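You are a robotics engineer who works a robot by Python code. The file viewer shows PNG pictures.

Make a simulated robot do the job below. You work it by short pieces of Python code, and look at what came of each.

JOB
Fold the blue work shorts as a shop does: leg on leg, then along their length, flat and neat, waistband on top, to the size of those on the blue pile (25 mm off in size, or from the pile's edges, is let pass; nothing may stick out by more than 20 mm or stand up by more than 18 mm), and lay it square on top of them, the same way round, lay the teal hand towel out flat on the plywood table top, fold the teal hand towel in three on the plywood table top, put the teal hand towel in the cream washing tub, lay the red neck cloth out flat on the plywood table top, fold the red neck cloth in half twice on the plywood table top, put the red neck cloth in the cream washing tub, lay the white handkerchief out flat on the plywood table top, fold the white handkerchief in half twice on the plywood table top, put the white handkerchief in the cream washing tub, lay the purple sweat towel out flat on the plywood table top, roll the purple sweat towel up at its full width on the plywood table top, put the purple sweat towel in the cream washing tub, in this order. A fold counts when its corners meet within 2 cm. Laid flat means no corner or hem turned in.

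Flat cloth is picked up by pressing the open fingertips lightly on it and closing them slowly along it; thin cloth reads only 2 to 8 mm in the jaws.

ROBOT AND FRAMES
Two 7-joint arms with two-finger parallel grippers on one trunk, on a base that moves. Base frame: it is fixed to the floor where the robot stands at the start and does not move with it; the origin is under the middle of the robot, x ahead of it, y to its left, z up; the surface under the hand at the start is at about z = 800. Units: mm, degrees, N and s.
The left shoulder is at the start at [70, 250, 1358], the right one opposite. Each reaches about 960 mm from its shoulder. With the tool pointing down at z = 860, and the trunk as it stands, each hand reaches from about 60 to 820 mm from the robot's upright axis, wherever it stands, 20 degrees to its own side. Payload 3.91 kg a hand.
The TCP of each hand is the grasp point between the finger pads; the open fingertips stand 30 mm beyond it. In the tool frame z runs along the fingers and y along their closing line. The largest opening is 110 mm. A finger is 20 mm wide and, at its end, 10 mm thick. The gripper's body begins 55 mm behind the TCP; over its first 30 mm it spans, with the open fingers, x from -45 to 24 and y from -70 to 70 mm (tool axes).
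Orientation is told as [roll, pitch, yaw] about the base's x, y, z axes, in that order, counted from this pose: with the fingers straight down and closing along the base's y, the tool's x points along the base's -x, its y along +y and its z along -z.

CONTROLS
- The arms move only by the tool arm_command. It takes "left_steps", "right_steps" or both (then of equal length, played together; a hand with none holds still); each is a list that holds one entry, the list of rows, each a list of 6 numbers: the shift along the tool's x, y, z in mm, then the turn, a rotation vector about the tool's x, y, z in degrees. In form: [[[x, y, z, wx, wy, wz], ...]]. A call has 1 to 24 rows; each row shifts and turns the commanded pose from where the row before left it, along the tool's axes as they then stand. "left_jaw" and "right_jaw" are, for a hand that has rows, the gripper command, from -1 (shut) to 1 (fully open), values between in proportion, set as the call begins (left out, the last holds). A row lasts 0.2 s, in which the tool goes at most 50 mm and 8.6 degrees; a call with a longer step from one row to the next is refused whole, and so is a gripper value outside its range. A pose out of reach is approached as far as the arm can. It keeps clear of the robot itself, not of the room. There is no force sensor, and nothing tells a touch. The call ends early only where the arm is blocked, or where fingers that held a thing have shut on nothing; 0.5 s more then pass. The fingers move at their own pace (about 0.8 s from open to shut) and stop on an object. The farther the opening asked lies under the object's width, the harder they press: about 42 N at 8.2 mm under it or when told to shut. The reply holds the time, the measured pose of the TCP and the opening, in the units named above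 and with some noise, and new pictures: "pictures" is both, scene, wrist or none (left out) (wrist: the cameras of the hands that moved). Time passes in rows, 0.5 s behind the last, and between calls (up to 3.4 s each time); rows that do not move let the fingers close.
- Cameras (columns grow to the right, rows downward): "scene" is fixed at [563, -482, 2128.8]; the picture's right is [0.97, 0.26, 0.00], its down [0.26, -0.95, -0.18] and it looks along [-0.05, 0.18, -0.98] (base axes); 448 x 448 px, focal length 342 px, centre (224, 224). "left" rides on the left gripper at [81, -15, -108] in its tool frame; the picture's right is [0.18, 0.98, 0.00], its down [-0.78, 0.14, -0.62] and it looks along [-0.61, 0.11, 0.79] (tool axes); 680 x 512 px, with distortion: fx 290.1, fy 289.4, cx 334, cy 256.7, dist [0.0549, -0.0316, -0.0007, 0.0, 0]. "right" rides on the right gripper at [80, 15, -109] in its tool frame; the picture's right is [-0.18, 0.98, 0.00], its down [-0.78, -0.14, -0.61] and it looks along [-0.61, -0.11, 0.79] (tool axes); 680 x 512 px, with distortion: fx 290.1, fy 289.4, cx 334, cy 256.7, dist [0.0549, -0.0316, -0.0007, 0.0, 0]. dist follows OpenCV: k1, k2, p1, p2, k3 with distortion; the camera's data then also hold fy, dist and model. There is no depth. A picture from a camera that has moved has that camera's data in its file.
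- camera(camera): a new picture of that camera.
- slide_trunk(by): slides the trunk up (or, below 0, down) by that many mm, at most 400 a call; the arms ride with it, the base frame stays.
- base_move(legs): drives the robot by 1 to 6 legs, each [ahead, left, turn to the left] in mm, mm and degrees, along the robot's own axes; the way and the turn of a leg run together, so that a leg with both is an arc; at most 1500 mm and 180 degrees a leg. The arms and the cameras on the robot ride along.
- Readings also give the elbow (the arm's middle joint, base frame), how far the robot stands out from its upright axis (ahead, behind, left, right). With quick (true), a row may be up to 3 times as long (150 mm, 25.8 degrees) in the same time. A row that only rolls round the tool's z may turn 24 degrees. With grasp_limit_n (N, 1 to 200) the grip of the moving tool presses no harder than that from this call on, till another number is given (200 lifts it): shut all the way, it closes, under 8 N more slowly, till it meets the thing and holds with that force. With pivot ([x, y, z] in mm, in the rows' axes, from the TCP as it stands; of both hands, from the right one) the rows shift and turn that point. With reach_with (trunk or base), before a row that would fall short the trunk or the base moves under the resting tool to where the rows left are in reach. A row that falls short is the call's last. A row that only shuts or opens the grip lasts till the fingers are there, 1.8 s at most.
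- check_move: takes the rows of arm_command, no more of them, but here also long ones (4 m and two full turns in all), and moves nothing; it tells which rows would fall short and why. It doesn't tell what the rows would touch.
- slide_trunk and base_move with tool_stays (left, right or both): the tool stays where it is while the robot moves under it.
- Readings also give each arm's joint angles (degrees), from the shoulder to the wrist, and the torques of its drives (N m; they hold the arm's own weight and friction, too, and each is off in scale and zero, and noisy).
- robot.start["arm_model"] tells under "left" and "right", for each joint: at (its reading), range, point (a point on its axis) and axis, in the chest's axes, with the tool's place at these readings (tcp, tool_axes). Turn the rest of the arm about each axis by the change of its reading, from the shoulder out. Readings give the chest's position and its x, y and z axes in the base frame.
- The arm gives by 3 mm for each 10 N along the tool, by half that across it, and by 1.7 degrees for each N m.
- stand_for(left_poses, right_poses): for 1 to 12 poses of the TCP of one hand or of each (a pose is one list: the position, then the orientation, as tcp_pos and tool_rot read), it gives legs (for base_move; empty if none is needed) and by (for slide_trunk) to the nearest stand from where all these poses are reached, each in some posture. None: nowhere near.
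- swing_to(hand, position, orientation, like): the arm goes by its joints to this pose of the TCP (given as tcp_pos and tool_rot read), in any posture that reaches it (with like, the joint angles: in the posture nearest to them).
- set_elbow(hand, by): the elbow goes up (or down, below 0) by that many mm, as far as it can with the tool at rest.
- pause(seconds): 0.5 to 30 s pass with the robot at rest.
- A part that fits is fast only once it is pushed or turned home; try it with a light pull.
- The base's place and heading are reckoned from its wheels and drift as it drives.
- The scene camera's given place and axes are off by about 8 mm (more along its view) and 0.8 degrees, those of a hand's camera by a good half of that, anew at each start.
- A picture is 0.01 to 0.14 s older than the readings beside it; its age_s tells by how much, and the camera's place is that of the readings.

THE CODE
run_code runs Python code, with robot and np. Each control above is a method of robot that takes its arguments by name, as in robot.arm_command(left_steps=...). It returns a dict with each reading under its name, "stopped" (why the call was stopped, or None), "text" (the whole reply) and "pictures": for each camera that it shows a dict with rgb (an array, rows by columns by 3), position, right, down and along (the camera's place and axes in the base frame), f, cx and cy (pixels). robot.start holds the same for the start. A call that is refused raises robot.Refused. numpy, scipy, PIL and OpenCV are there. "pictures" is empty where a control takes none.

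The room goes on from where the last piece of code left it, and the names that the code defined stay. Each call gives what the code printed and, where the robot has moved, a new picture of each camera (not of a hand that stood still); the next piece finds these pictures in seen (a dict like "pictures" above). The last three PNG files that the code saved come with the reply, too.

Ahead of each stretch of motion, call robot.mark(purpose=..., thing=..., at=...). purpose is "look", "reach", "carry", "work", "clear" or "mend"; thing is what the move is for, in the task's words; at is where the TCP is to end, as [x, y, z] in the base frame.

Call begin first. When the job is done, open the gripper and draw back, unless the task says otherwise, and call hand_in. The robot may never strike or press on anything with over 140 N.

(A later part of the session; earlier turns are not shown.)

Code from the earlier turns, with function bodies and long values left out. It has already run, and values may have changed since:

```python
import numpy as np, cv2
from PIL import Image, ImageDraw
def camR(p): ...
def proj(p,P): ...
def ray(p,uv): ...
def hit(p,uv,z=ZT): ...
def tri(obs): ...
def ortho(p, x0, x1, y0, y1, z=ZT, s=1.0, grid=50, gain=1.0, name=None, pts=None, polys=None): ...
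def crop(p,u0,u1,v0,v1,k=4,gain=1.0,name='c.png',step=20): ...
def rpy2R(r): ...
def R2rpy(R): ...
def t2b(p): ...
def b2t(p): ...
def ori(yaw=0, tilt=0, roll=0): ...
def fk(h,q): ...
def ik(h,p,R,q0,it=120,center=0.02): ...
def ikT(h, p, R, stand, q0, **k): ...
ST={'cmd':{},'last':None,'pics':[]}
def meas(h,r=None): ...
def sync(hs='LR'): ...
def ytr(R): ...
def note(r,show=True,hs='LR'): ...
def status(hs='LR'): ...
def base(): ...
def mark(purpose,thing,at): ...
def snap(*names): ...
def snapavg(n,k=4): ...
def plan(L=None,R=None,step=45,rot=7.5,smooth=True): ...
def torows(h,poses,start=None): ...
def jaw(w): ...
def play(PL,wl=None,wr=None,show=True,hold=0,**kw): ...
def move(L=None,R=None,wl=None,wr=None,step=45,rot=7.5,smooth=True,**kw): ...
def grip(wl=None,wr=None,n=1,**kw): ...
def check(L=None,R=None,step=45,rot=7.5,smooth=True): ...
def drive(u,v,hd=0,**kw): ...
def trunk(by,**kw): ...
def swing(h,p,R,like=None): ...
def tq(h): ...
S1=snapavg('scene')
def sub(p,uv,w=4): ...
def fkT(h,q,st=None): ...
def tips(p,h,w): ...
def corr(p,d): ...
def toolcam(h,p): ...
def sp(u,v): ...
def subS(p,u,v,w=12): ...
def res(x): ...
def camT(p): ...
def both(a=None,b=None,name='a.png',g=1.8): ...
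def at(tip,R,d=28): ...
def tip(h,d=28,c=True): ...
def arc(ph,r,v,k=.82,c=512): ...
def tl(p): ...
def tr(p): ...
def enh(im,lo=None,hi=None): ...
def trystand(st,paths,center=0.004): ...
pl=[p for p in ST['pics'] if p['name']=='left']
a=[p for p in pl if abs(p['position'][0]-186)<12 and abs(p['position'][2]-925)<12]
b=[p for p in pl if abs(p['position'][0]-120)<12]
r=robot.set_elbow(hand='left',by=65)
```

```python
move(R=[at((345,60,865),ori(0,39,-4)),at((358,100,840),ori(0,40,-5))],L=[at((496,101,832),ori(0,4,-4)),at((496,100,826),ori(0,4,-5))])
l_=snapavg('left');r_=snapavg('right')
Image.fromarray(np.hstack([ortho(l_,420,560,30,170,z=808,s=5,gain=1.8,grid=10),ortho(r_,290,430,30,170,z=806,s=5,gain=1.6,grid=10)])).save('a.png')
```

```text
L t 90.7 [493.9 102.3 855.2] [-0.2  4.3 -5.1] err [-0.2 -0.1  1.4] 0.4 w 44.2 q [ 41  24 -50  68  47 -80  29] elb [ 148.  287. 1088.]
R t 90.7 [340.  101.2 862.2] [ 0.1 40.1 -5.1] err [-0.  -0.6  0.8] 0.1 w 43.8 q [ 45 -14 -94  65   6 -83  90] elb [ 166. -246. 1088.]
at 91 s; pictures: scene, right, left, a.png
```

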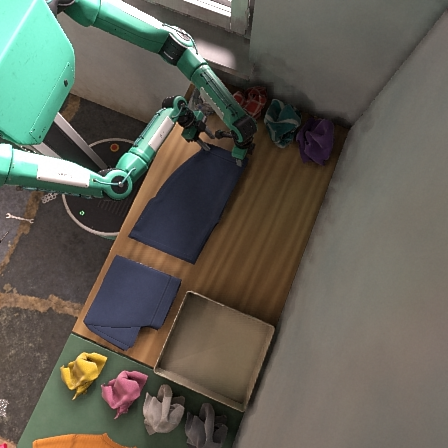

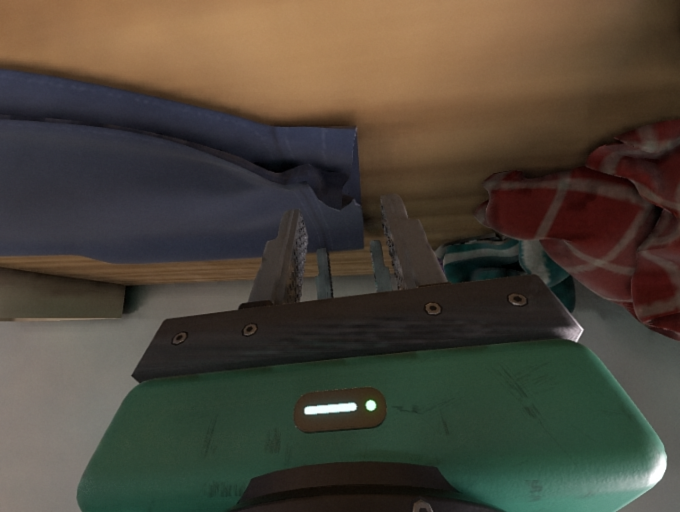

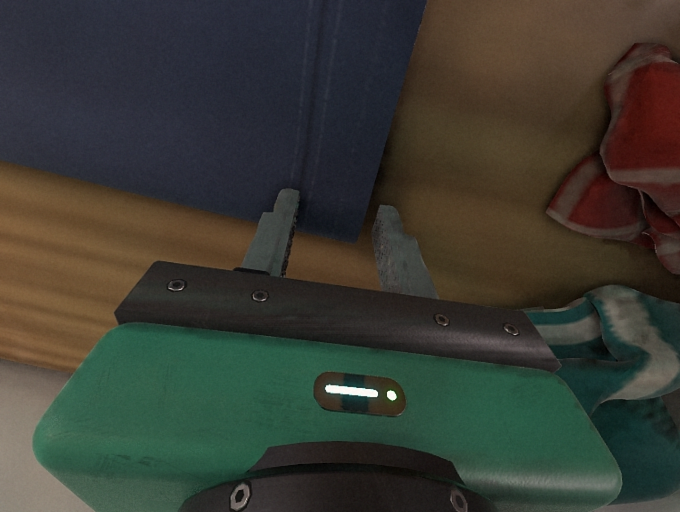

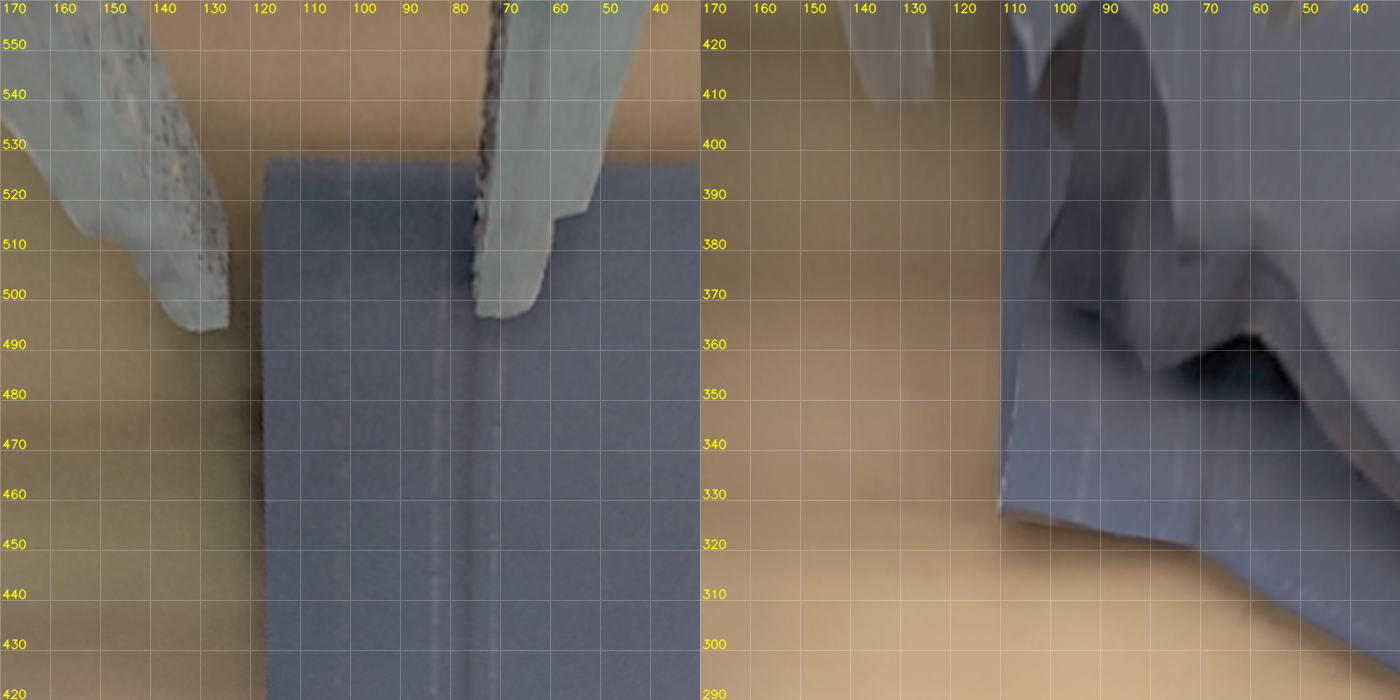

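```python
move(R=[at((378,93,824),ori(0,40,-5)),at((378,93,807.5),ori(0,40,-5))],L=[at((498,100,814),ori(0,4,-5)),at((498,100,803),ori(0,4,-5))],step=[15,7])
grip(wl=24,wr=24,grasp_limit_n=12)
both()
```

```text
L t 92.2 [496.3 102.5 836.8] [-0.1  4.4 -5.4] err [0.2 0.  6. ] 0.6 w 44.2 q [ 41  23 -50  64  46 -77  27] elb [ 149.  277. 1085.]
R t 92.2 [359.4  94.8 832.7] [ 0.1 40.4 -5.3] err [-0.6 -0.   3.8] 0.5 w 43.8 q [ 44 -15 -94  58   5 -77  89] elb [ 161. -240. 1084.]
L t 94.1 [496.6 101.6 837.4] [-0.2  4.3 -5.4] err [ 0.5 -0.8  6.6] 0.5 w 25.6 q [ 41  22 -50  64  47 -77  27] elb [ 150.  277. 1084.]
R t 94.1 [359.7  95.2 833.5] [ 0.  40.7 -5.1] err [-0.3  0.3  4.6] 0.7 w 25.0 q [ 44 -15 -94  58   5 -77  89] elb [ 161. -240. 1084.]
at 94 s; pictures: scene, right, left, a.png
```

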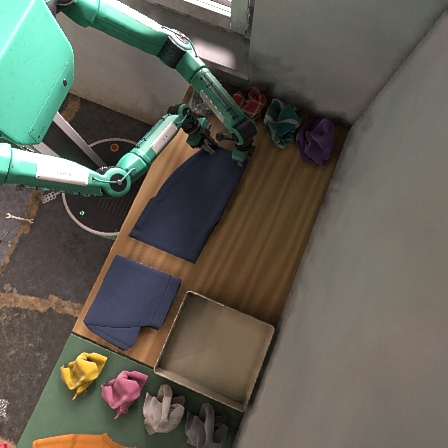

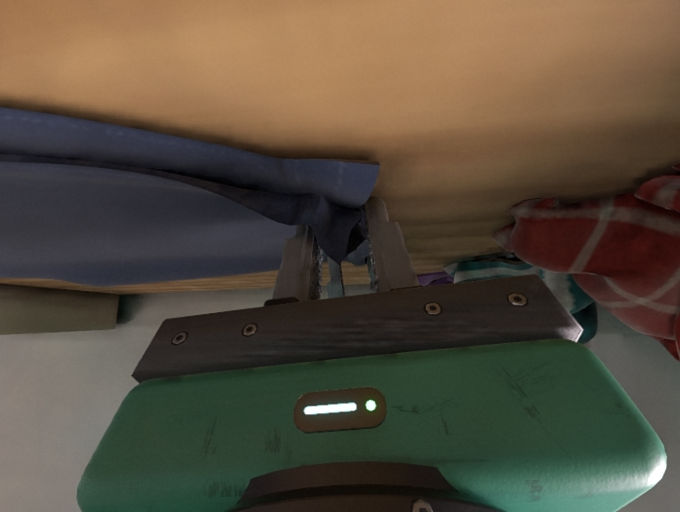

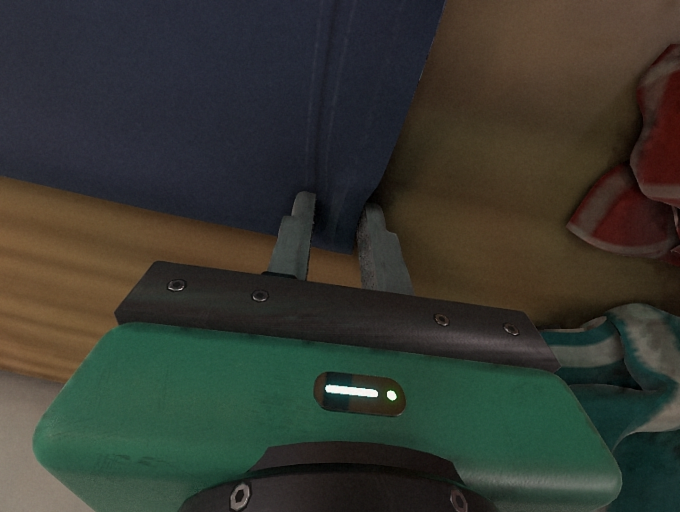

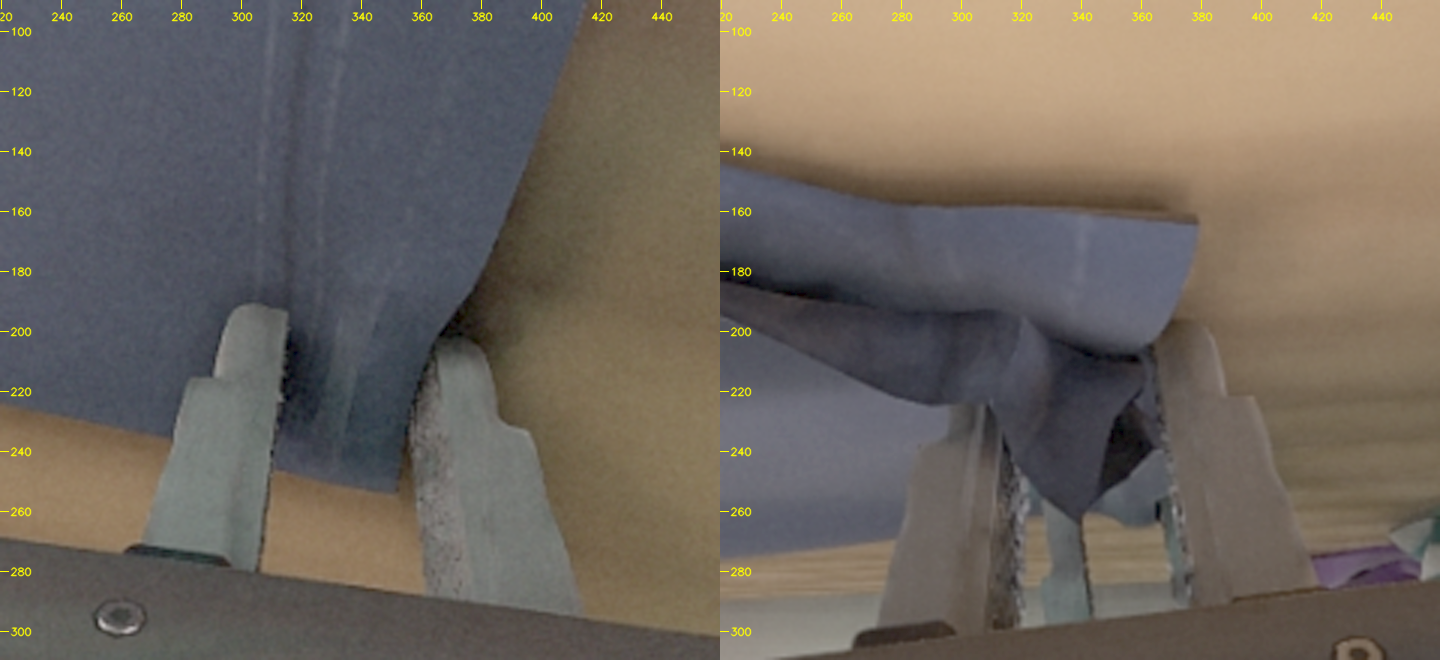

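```python
grip(wl=0,wr=0,grasp_limit_n=40)
mark('work','blue work shorts',(495,125,930))
move(R=[at((378,95,822),ori(0,40,-3)),at((378,104,862),ori(0,40,0))],L=[at((498,102,818),ori(0,4,-3)),at((498,111,858),ori(0,6,0))],step=[8,18])
both()
```

```text
L t 99.3 [496.5 100.9 839.1] [-0.2  3.9 -5.4] err [ 0.4 -1.6  8.3] 0.4 w 8.3 q [ 41  22 -50  64  47 -78  27] elb [ 151.  276. 1085.]
R t 99.3 [361.1  94.9 835.2] [ 0.2 41.2 -5. ] err [1.1 0.1 6.3] 1.2 w 6.1 q [ 44 -15 -94  58   4 -77  89] elb [ 161. -241. 1084.]
L t 100.8 [495.2 111.8 886.9] [-0.3  5.6 -0.1] err [0.2 0.8 1.1] 0.5 w 4.5 q [ 43  26 -50  73  43 -84  32] elb [ 153.  297. 1097.]
R t 100.8 [360.8 103.6 885.2] [ 0.1 40.1 -0.2] err [ 0.8 -0.4  1.8] 0.3 w 4.8 q [ 47 -12 -91  68   7 -80  90] elb [ 177. -259. 1093.]
at 101 s; pictures: scene, right, left, a.png
```

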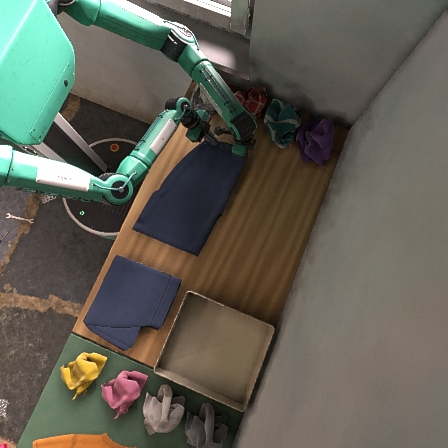

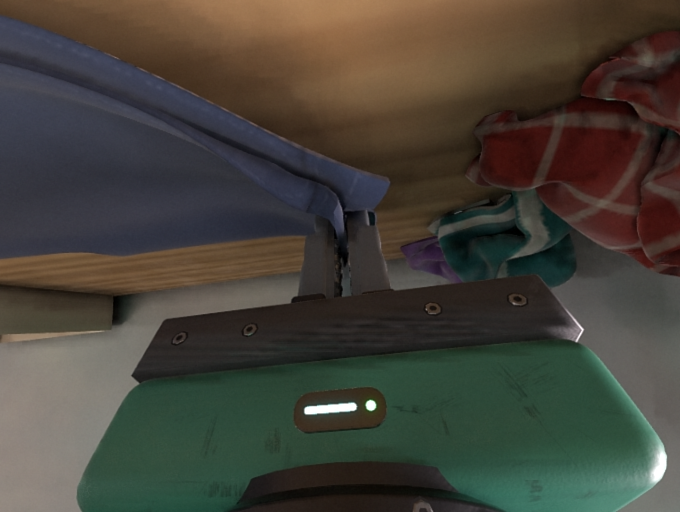

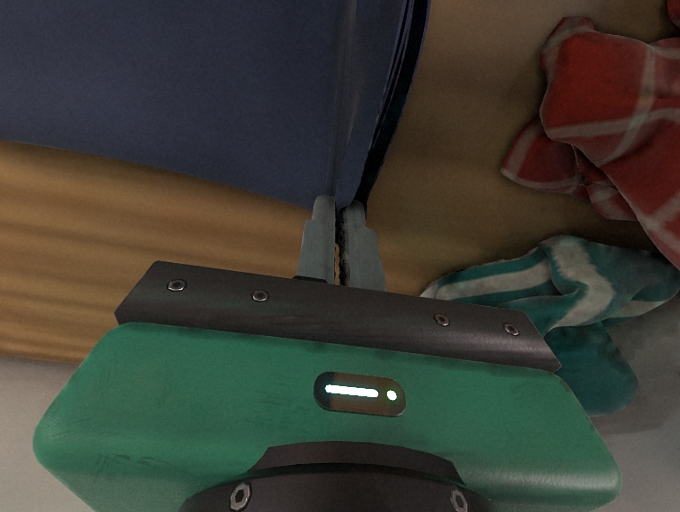

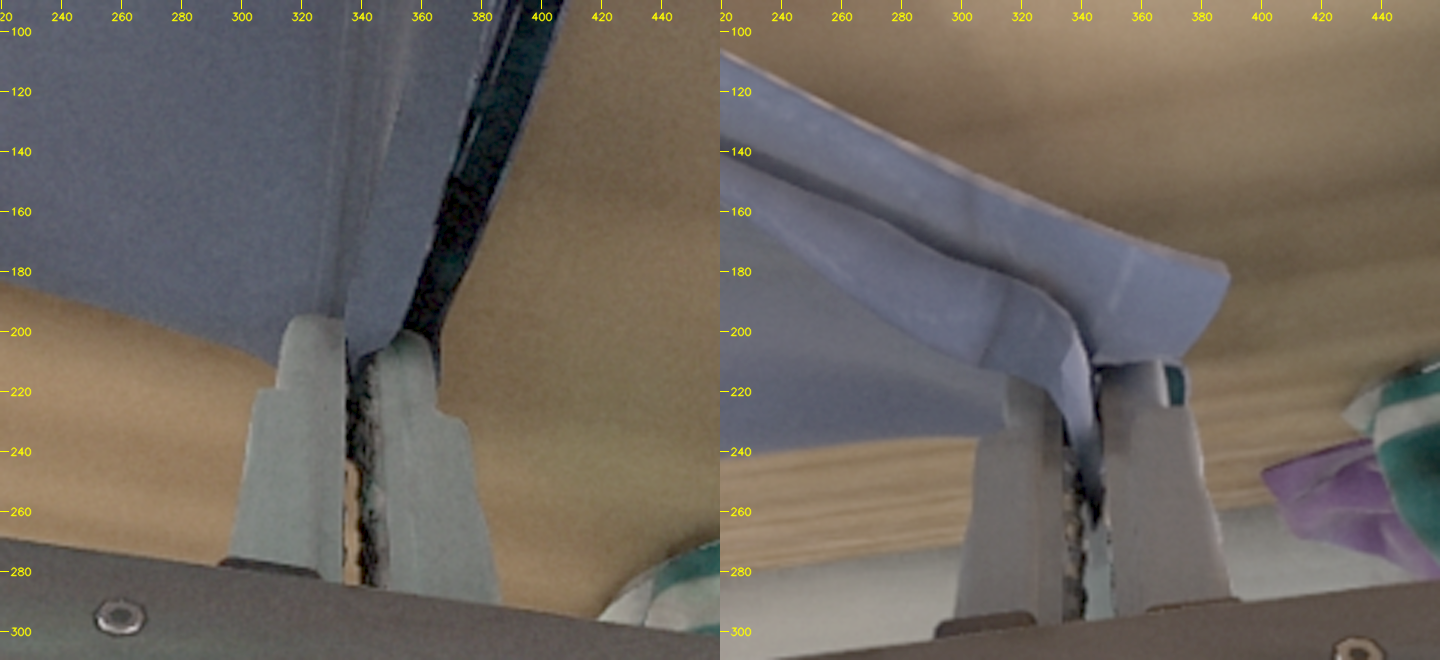

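```python
c=snapavg('scene',4);ortho(c,150,600,-500,200,s=2,gain=1.6,name='a.png');
```

```text
at 101 s; pictures: a.png
```

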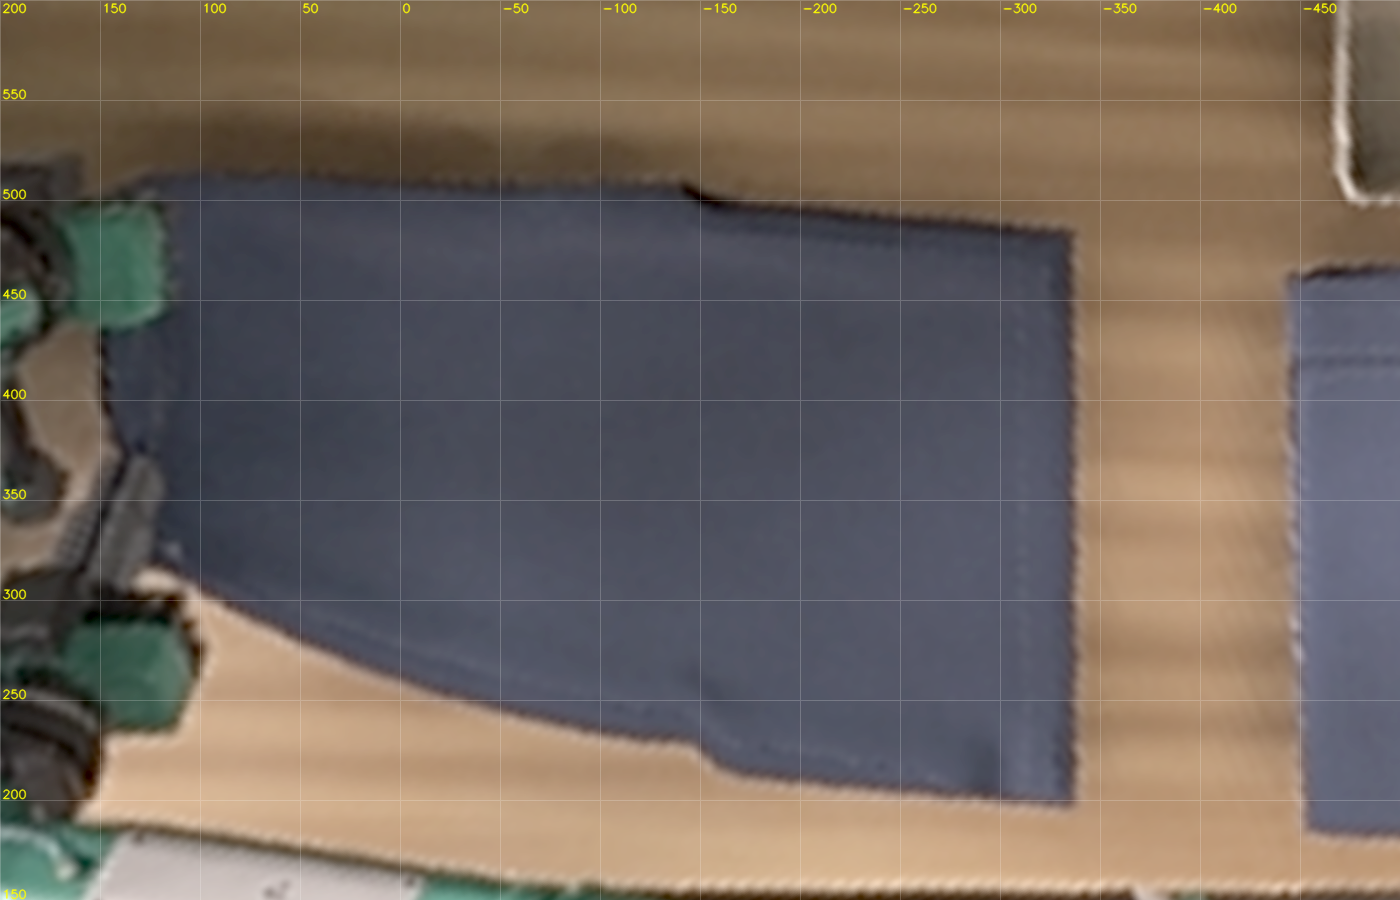

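```python
mark('work','blue work shorts',(495,-340,850))
Lw=[at((498,92,810+125),ori(0,9)),at((498,30,810+172),ori(0,12))];Rw=[at((378,85,810+128),ori(0,41)),at((378,23,810+175),ori(0,43))]
check(L=Lw,R=Rw,step=25)
move(L=Lw,R=Rw,step=[25,30])
drive(-176,-310,0)
print(tip('L'),tip('R'))
c=snapavg('scene',3);ortho(c,150,600,-500,200,s=2,gain=1.6,name='a.png');
```

```text
7 rows: every row is in reach
L t 103.2 [ 492.2   29.1 1009.7] [ 0.1 11.9  0.1] err [ 0.  -0.9  0.3] 0.2 w 4.2 q [ 49  22 -51  87  41 -96  44] elb [ 184.  274. 1119.]
R t 103.2 [ 359.    21.4 1006.5] [-0.  43.  -0.1] err [ 0.1 -1.6  1. ] 0.2 w 4.5 q [ 54   1 -86  96  10 -96  87] elb [ 218. -348. 1121.]
L t 104.9 [ 492.2 -166.7 1009.2] [-0.  11.9 -0.1] err [0. 0. 0.] 0.0 w 4.2 q [ 49  22 -51  87  41 -96  44] elb [ 185.   78. 1119.]
R t 104.9 [ 358.4 -173.4 1006.1] [-0.2 43.  -0.3] err [0. 0. 0.] 0.0 w 4.5 q [ 54   1 -86  96  10 -96  87] elb [ 217. -545. 1121.]
base [-174.3 -308.3   -0.  1357.3]
[ 497.9 -166.7  981.8] [ 377.5 -173.6  985.6]
at 105 s; pictures: scene, right, left, a.png
```

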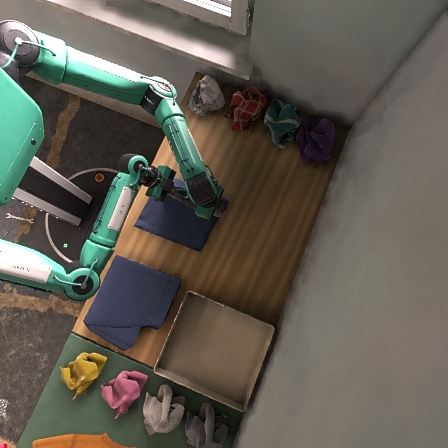

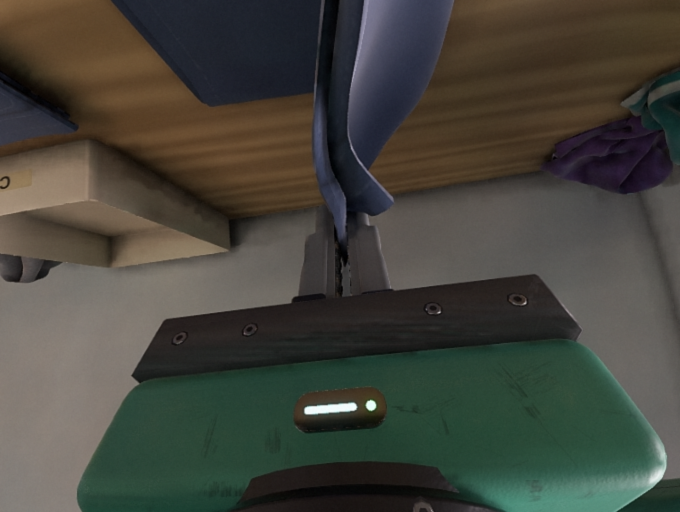

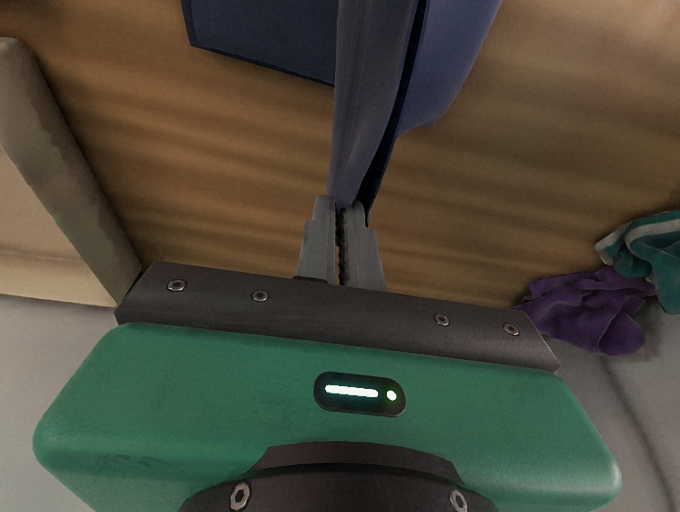

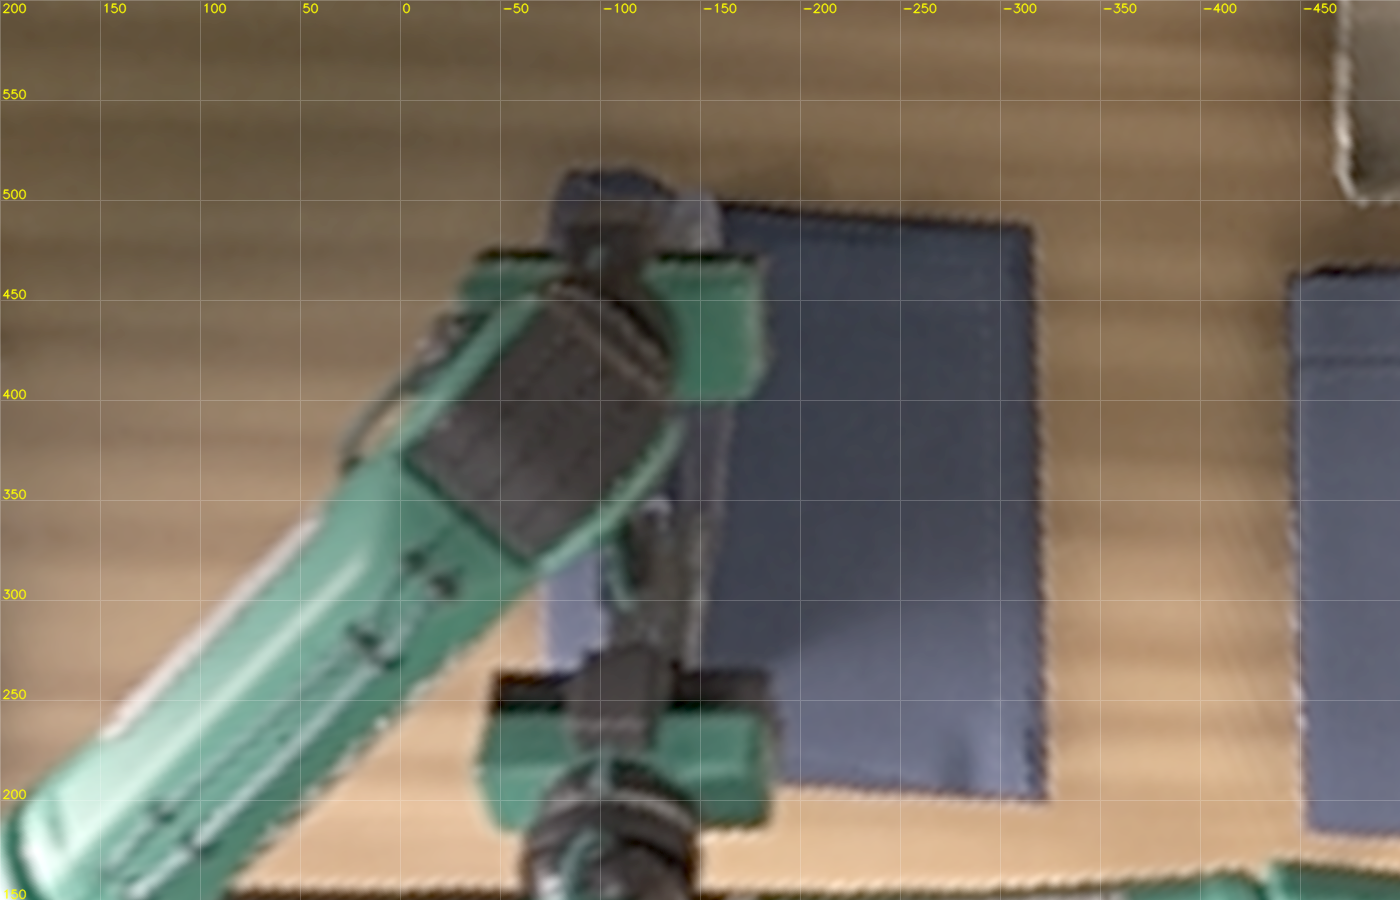

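```python
Lw=[at((499,-245,810+100),ori(0,13,10)),at((501,-312,810+36),ori(0,14,20))];Rw=[at((379,-252,810+104),ori(0,44,10)),at((381,-320,810+40),ori(0,45,20))]
check(L=Lw,R=Rw,step=25)
move(L=Lw,R=Rw,step=[25,22])
c=snapavg('scene',3);ortho(c,150,600,-500,200,s=2,gain=1.6,name='a.png');
```

```text
9 rows: every row is in reach
L t 108.7 [ 494.3 -324.   871.4] [ 0.1 14.1 20.2] err [ 0.1 -2.8 -0.1] 0.2 w 2.9 q [ 50  -5 -68  51  21 -89  51] elb [ 204. -111. 1110.]
R t 108.7 [ 361.8 -329.1  869. ] [ 0.1 45.2 20.2] err [ 0.5 -2.3  0.4] 0.3 w 4.5 q [ 40  27 -87 101  -6 -59 103] elb [ 130. -724. 1078.]
at 109 s; pictures: scene, right, left, a.png
```

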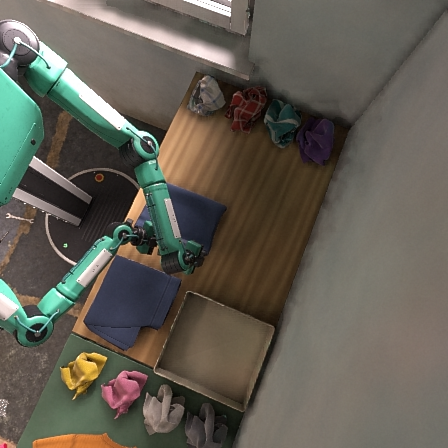

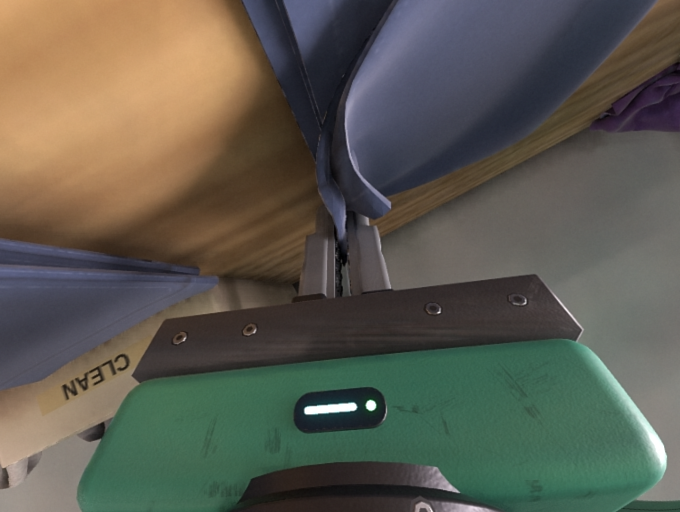

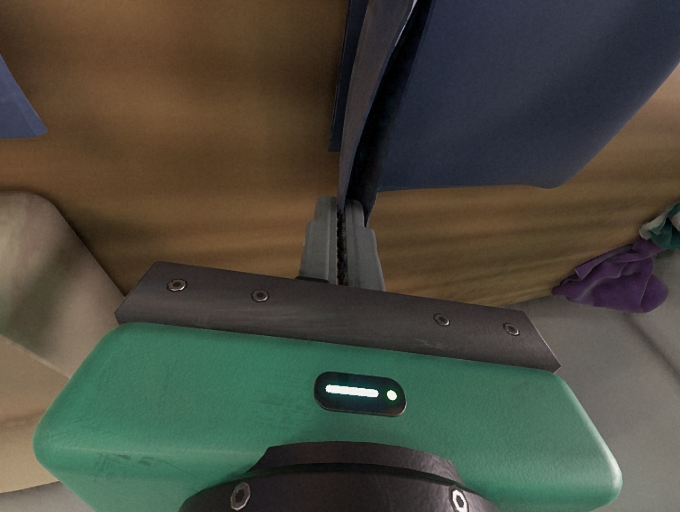

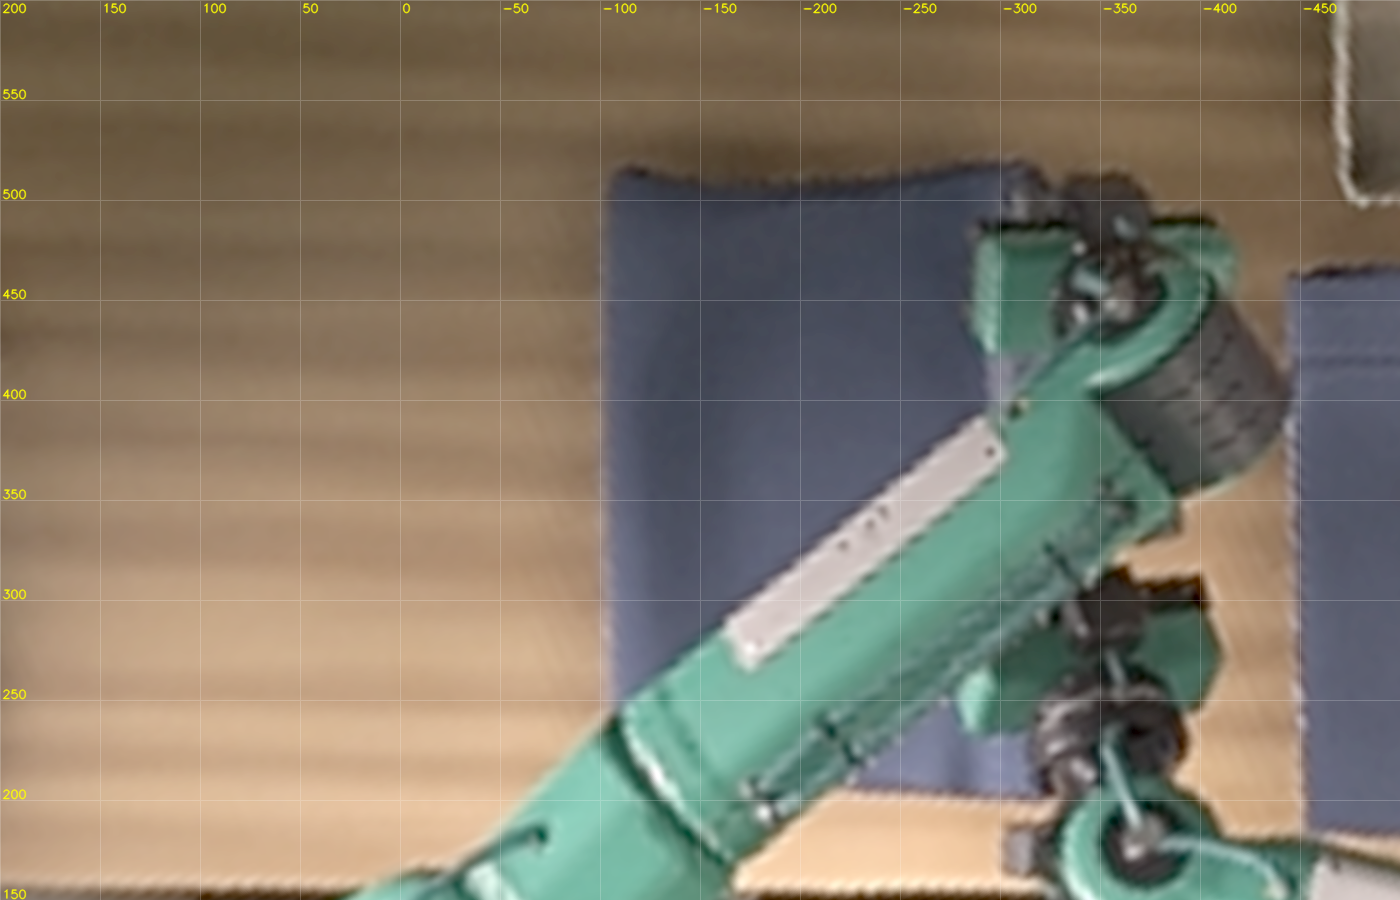

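```python
move(L=[at((501,-338,826),ori(0,14,22)),at((501,-354,816),ori(0,14,22))],R=[at((381,-346,830),ori(0,45,22)),at((381,-362,820),ori(0,45,22))],step=[16,10])
mark('clear','blue work shorts',(495,-370,880))
grip(wl=30,wr=30)
both()
c=snapavg('scene',3);ortho(c,150,600,-500,200,s=2,gain=1.6,name='b.png');
```

```text
L t 110.0 [ 494.3 -367.2  840.8] [-0.1 14.1 22.5] err [ 0.  -3.1 -0.4] 0.5 w 2.9 q [ 52 -16 -70  33  19 -82  50] elb [ 197. -185. 1127.]
R t 110.0 [ 361.9 -370.8  840.3] [ 0.2 45.3 22.6] err [ 0.7 -1.4  1.9] 0.7 w 4.8 q [ 37  32 -86  99  -9 -51 107] elb [ 108. -754. 1080.]
L t 110.7 [ 494.  -367.5  841. ] [-0.2 14.1 22.5] err [-0.2 -3.3 -0.2] 0.5 w 29.8 q [ 52 -15 -70  33  19 -82  50] elb [ 197. -184. 1126.]
R t 110.7 [ 361.3 -372.   838.1] [-0.1 45.  22.4] err [ 0.1 -2.6 -0.3] 0.4 w 29.8 q [ 37  32 -86  99  -9 -51 107] elb [ 107. -754. 1080.]
at 111 s; pictures: scene, right, left, a.png, b.png
```

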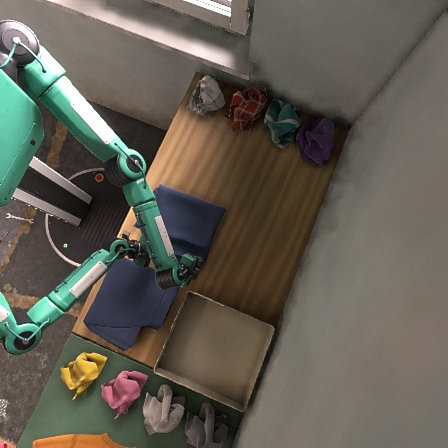

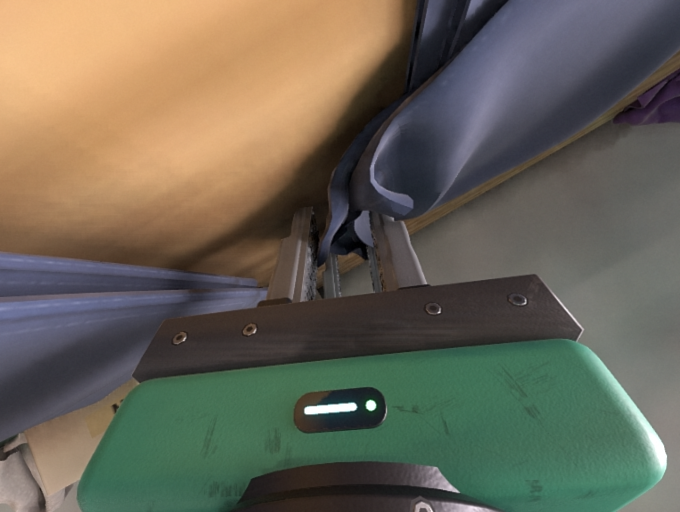

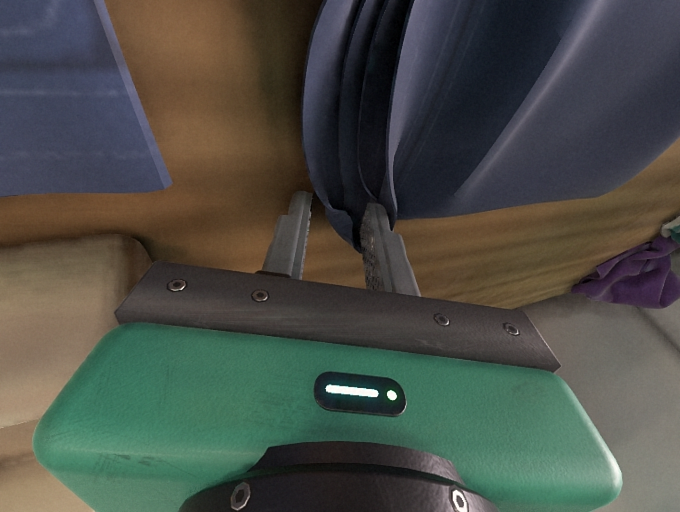

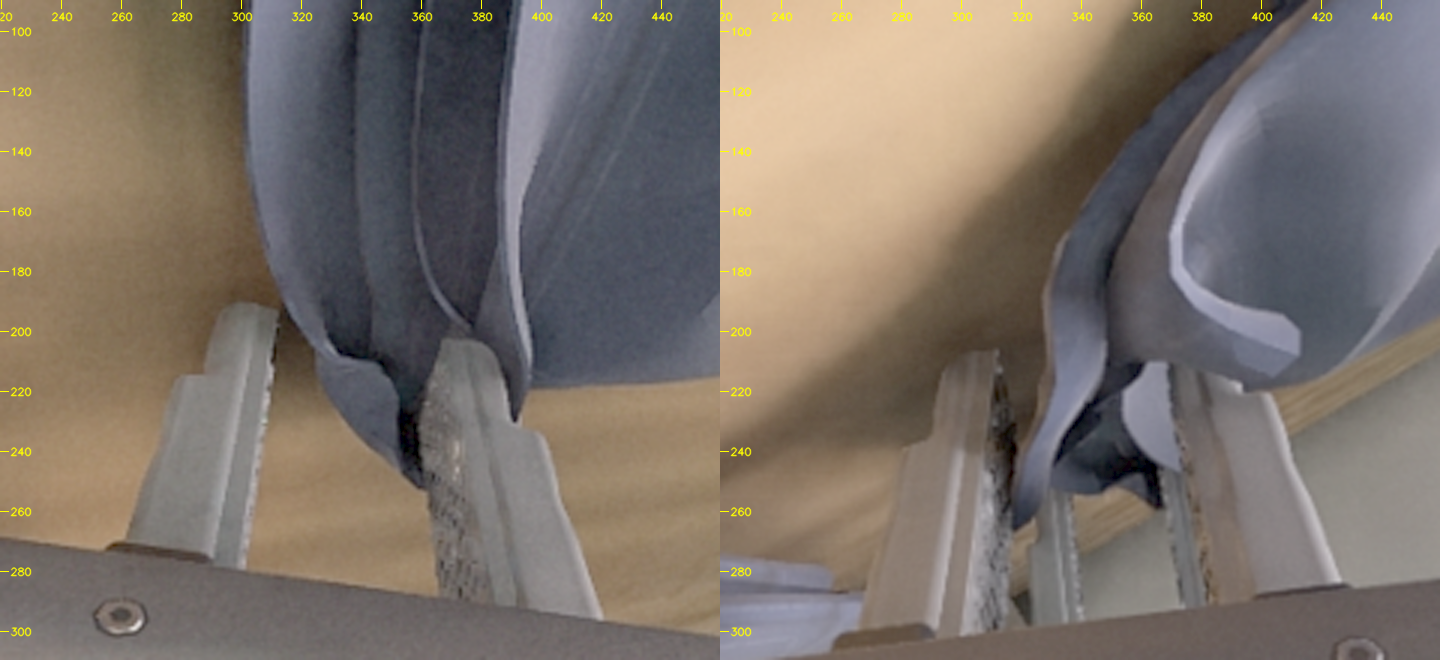

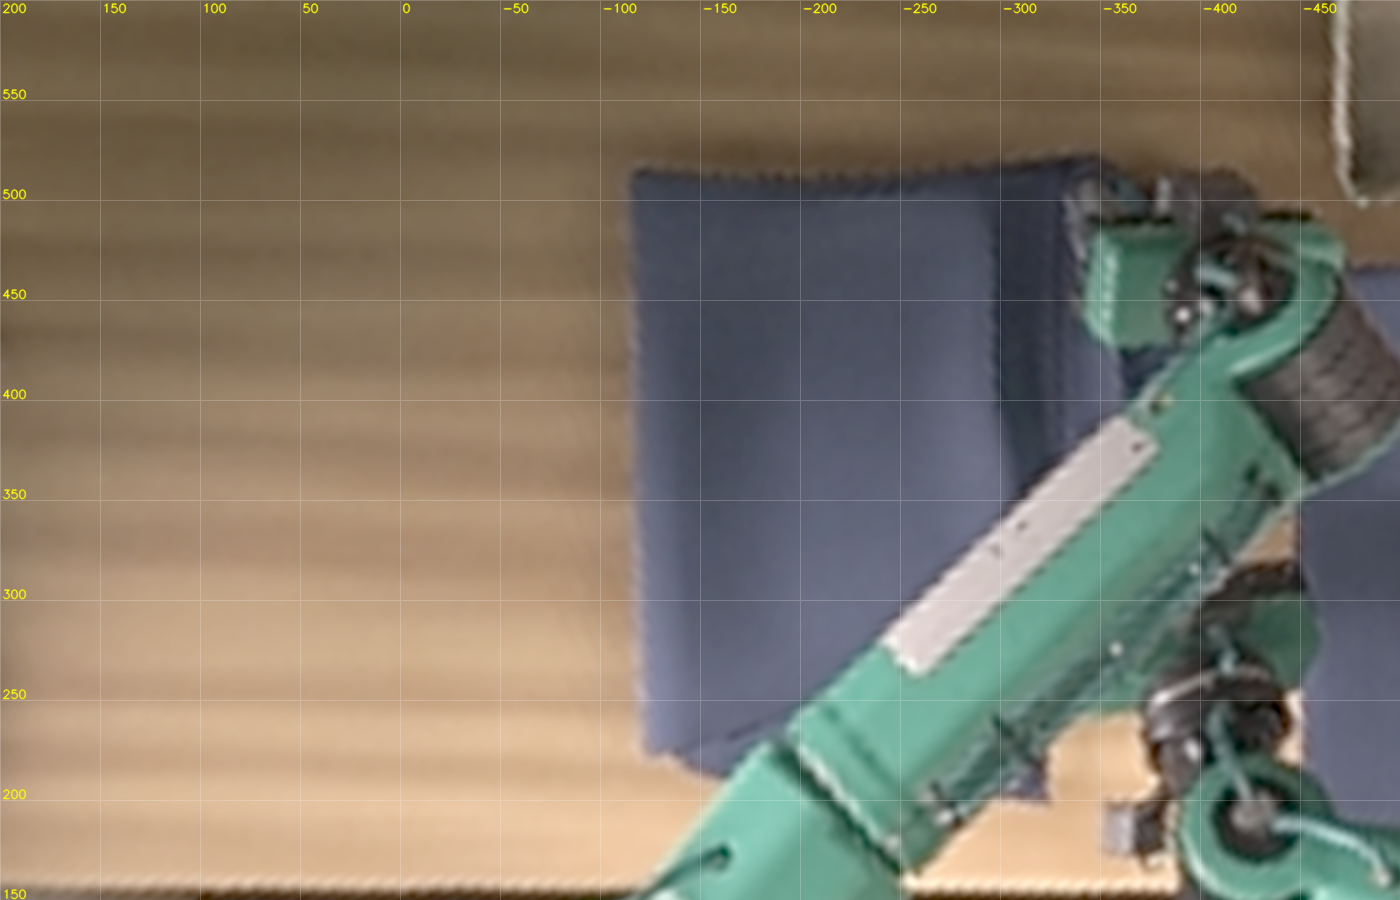

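```python
move(L=[at((496,-362,850),ori(0,14,18)),at((490,-335,880),ori(0,14,5))],R=[at((368,-370,852),ori(0,44,18)),at((366,-340,885),ori(0,40,5))],step=[18,25])
l_=snapavg('left');r_=snapavg('right')
Image.fromarray(np.hstack([crop(l_,200,500,0,260,k=2,gain=1.8,name=None),crop(r_,200,500,0,260,k=2,gain=1.6,name=None)])).save('a.png')
```

```text
L t 112.2 [ 483.  -339.1  907.7] [-0.2 14.   5. ] err [-0.2 -1.7  0.6] 0.3 w 29.8 q [ 48   1 -62  66  27 -87  52] elb [ 198.  -69. 1097.]
R t 112.2 [ 347.7 -342.8  906.3] [ 0.  40.1  5.4] err [-0.3 -1.  -0.1] 0.4 w 29.8 q [ 47  26 -90 107   7 -77  92] elb [ 163. -719. 1106.]
at 113 s; pictures: scene, right, left, a.png
```

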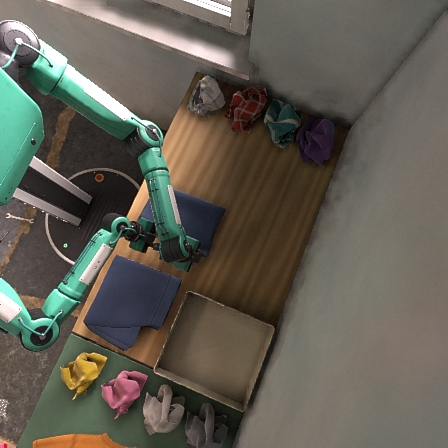

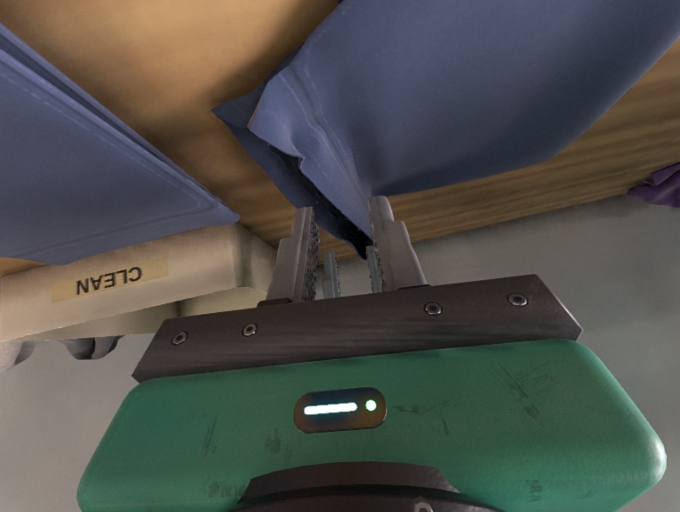

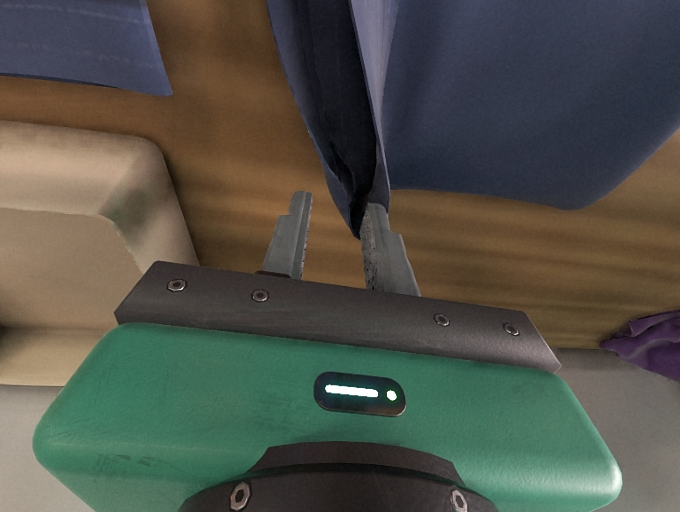

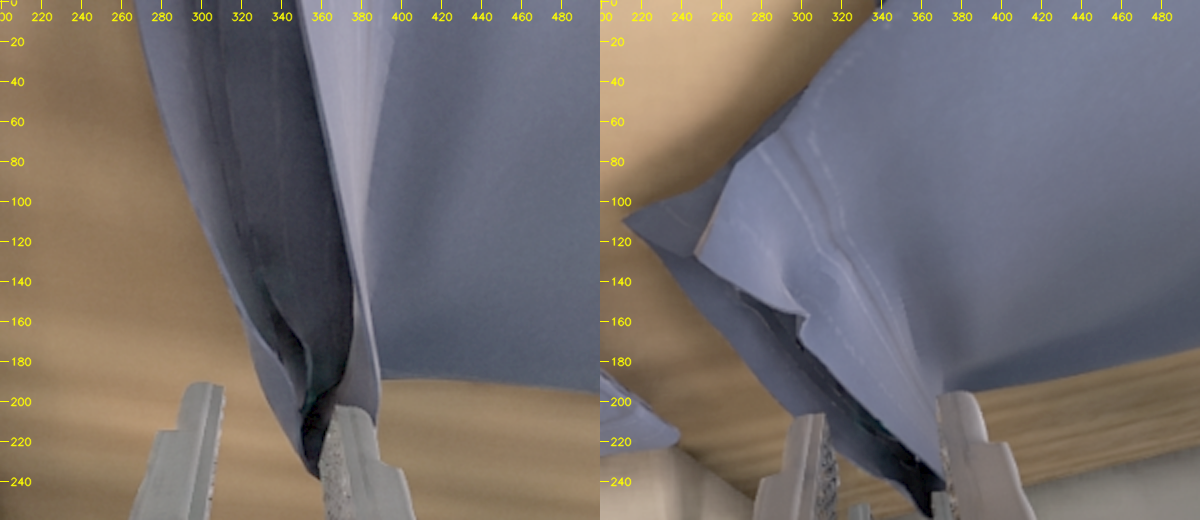

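```python
print(tri([(l_,(358,238)),(r_,(365,259))]),tip('L',30,False))
Image.fromarray(np.hstack([crop(l_,300,420,160,280,k=6,gain=2.2,name=None,step=10),crop(r_,300,420,180,300,k=6,gain=2,name=None,step=10)])).save('a.png')
```

```text
(array([ 498.9, -328. ,  885.8]), [4.3, 4.3]) [ 490.2 -336.5  878.7]
at 113 s; pictures: a.png
```

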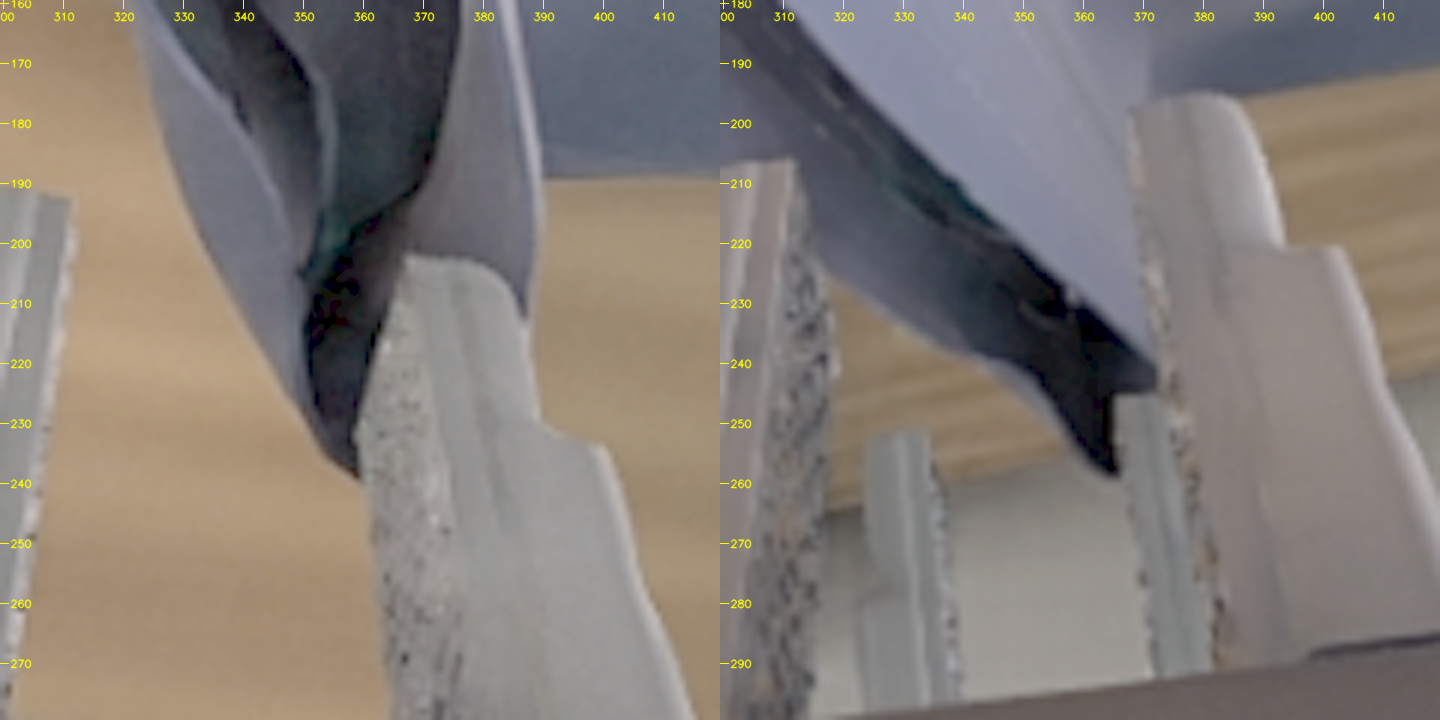

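```python
mark('mend','blue work shorts',(495,-390,850))
move(L=[at((497,-362,850),ori(0,12,7)),at((501,-388,822),ori(0,10,8))],R=[at((340,-370,895),ori(0,38,3)),at((320,-390,900),ori(0,34,0))],step=[18,12])
move(L=[at((488,-402,824),ori(0,10,8)),at((468,-412,836),ori(0,10,6)),at((455,-405,890),ori(0,10,0))],step=[8,12,25])
l_=snapavg('left');r_=snapavg('right')
```

```text
L t 114.5 [ 496.3 -393.9  849.1] [ 0.1 10.1  8.2] err [ 0.1 -2.1 -0.2] 0.2 w 29.8 q [ 51 -13 -63  37  26 -78  48] elb [ 200. -169. 1123.]
R t 114.5 [ 305.1 -391.8  923.6] [-0.2 33.8  0.2] err [ 0.7 -1.8  0.4] 0.3 w 29.8 q [ 48  32 -90 116  14 -84  89] elb [ 153. -757. 1123.]
L t 116.4 [ 449.2 -407.5  916.7] [-0.  10.1  0.4] err [-0.9 -2.5 -0.9] 0.4 w 29.8 q [ 47  -5 -61  65  29 -89  55] elb [ 191. -111. 1094.]
at 116 s; pictures: scene, right, left
```

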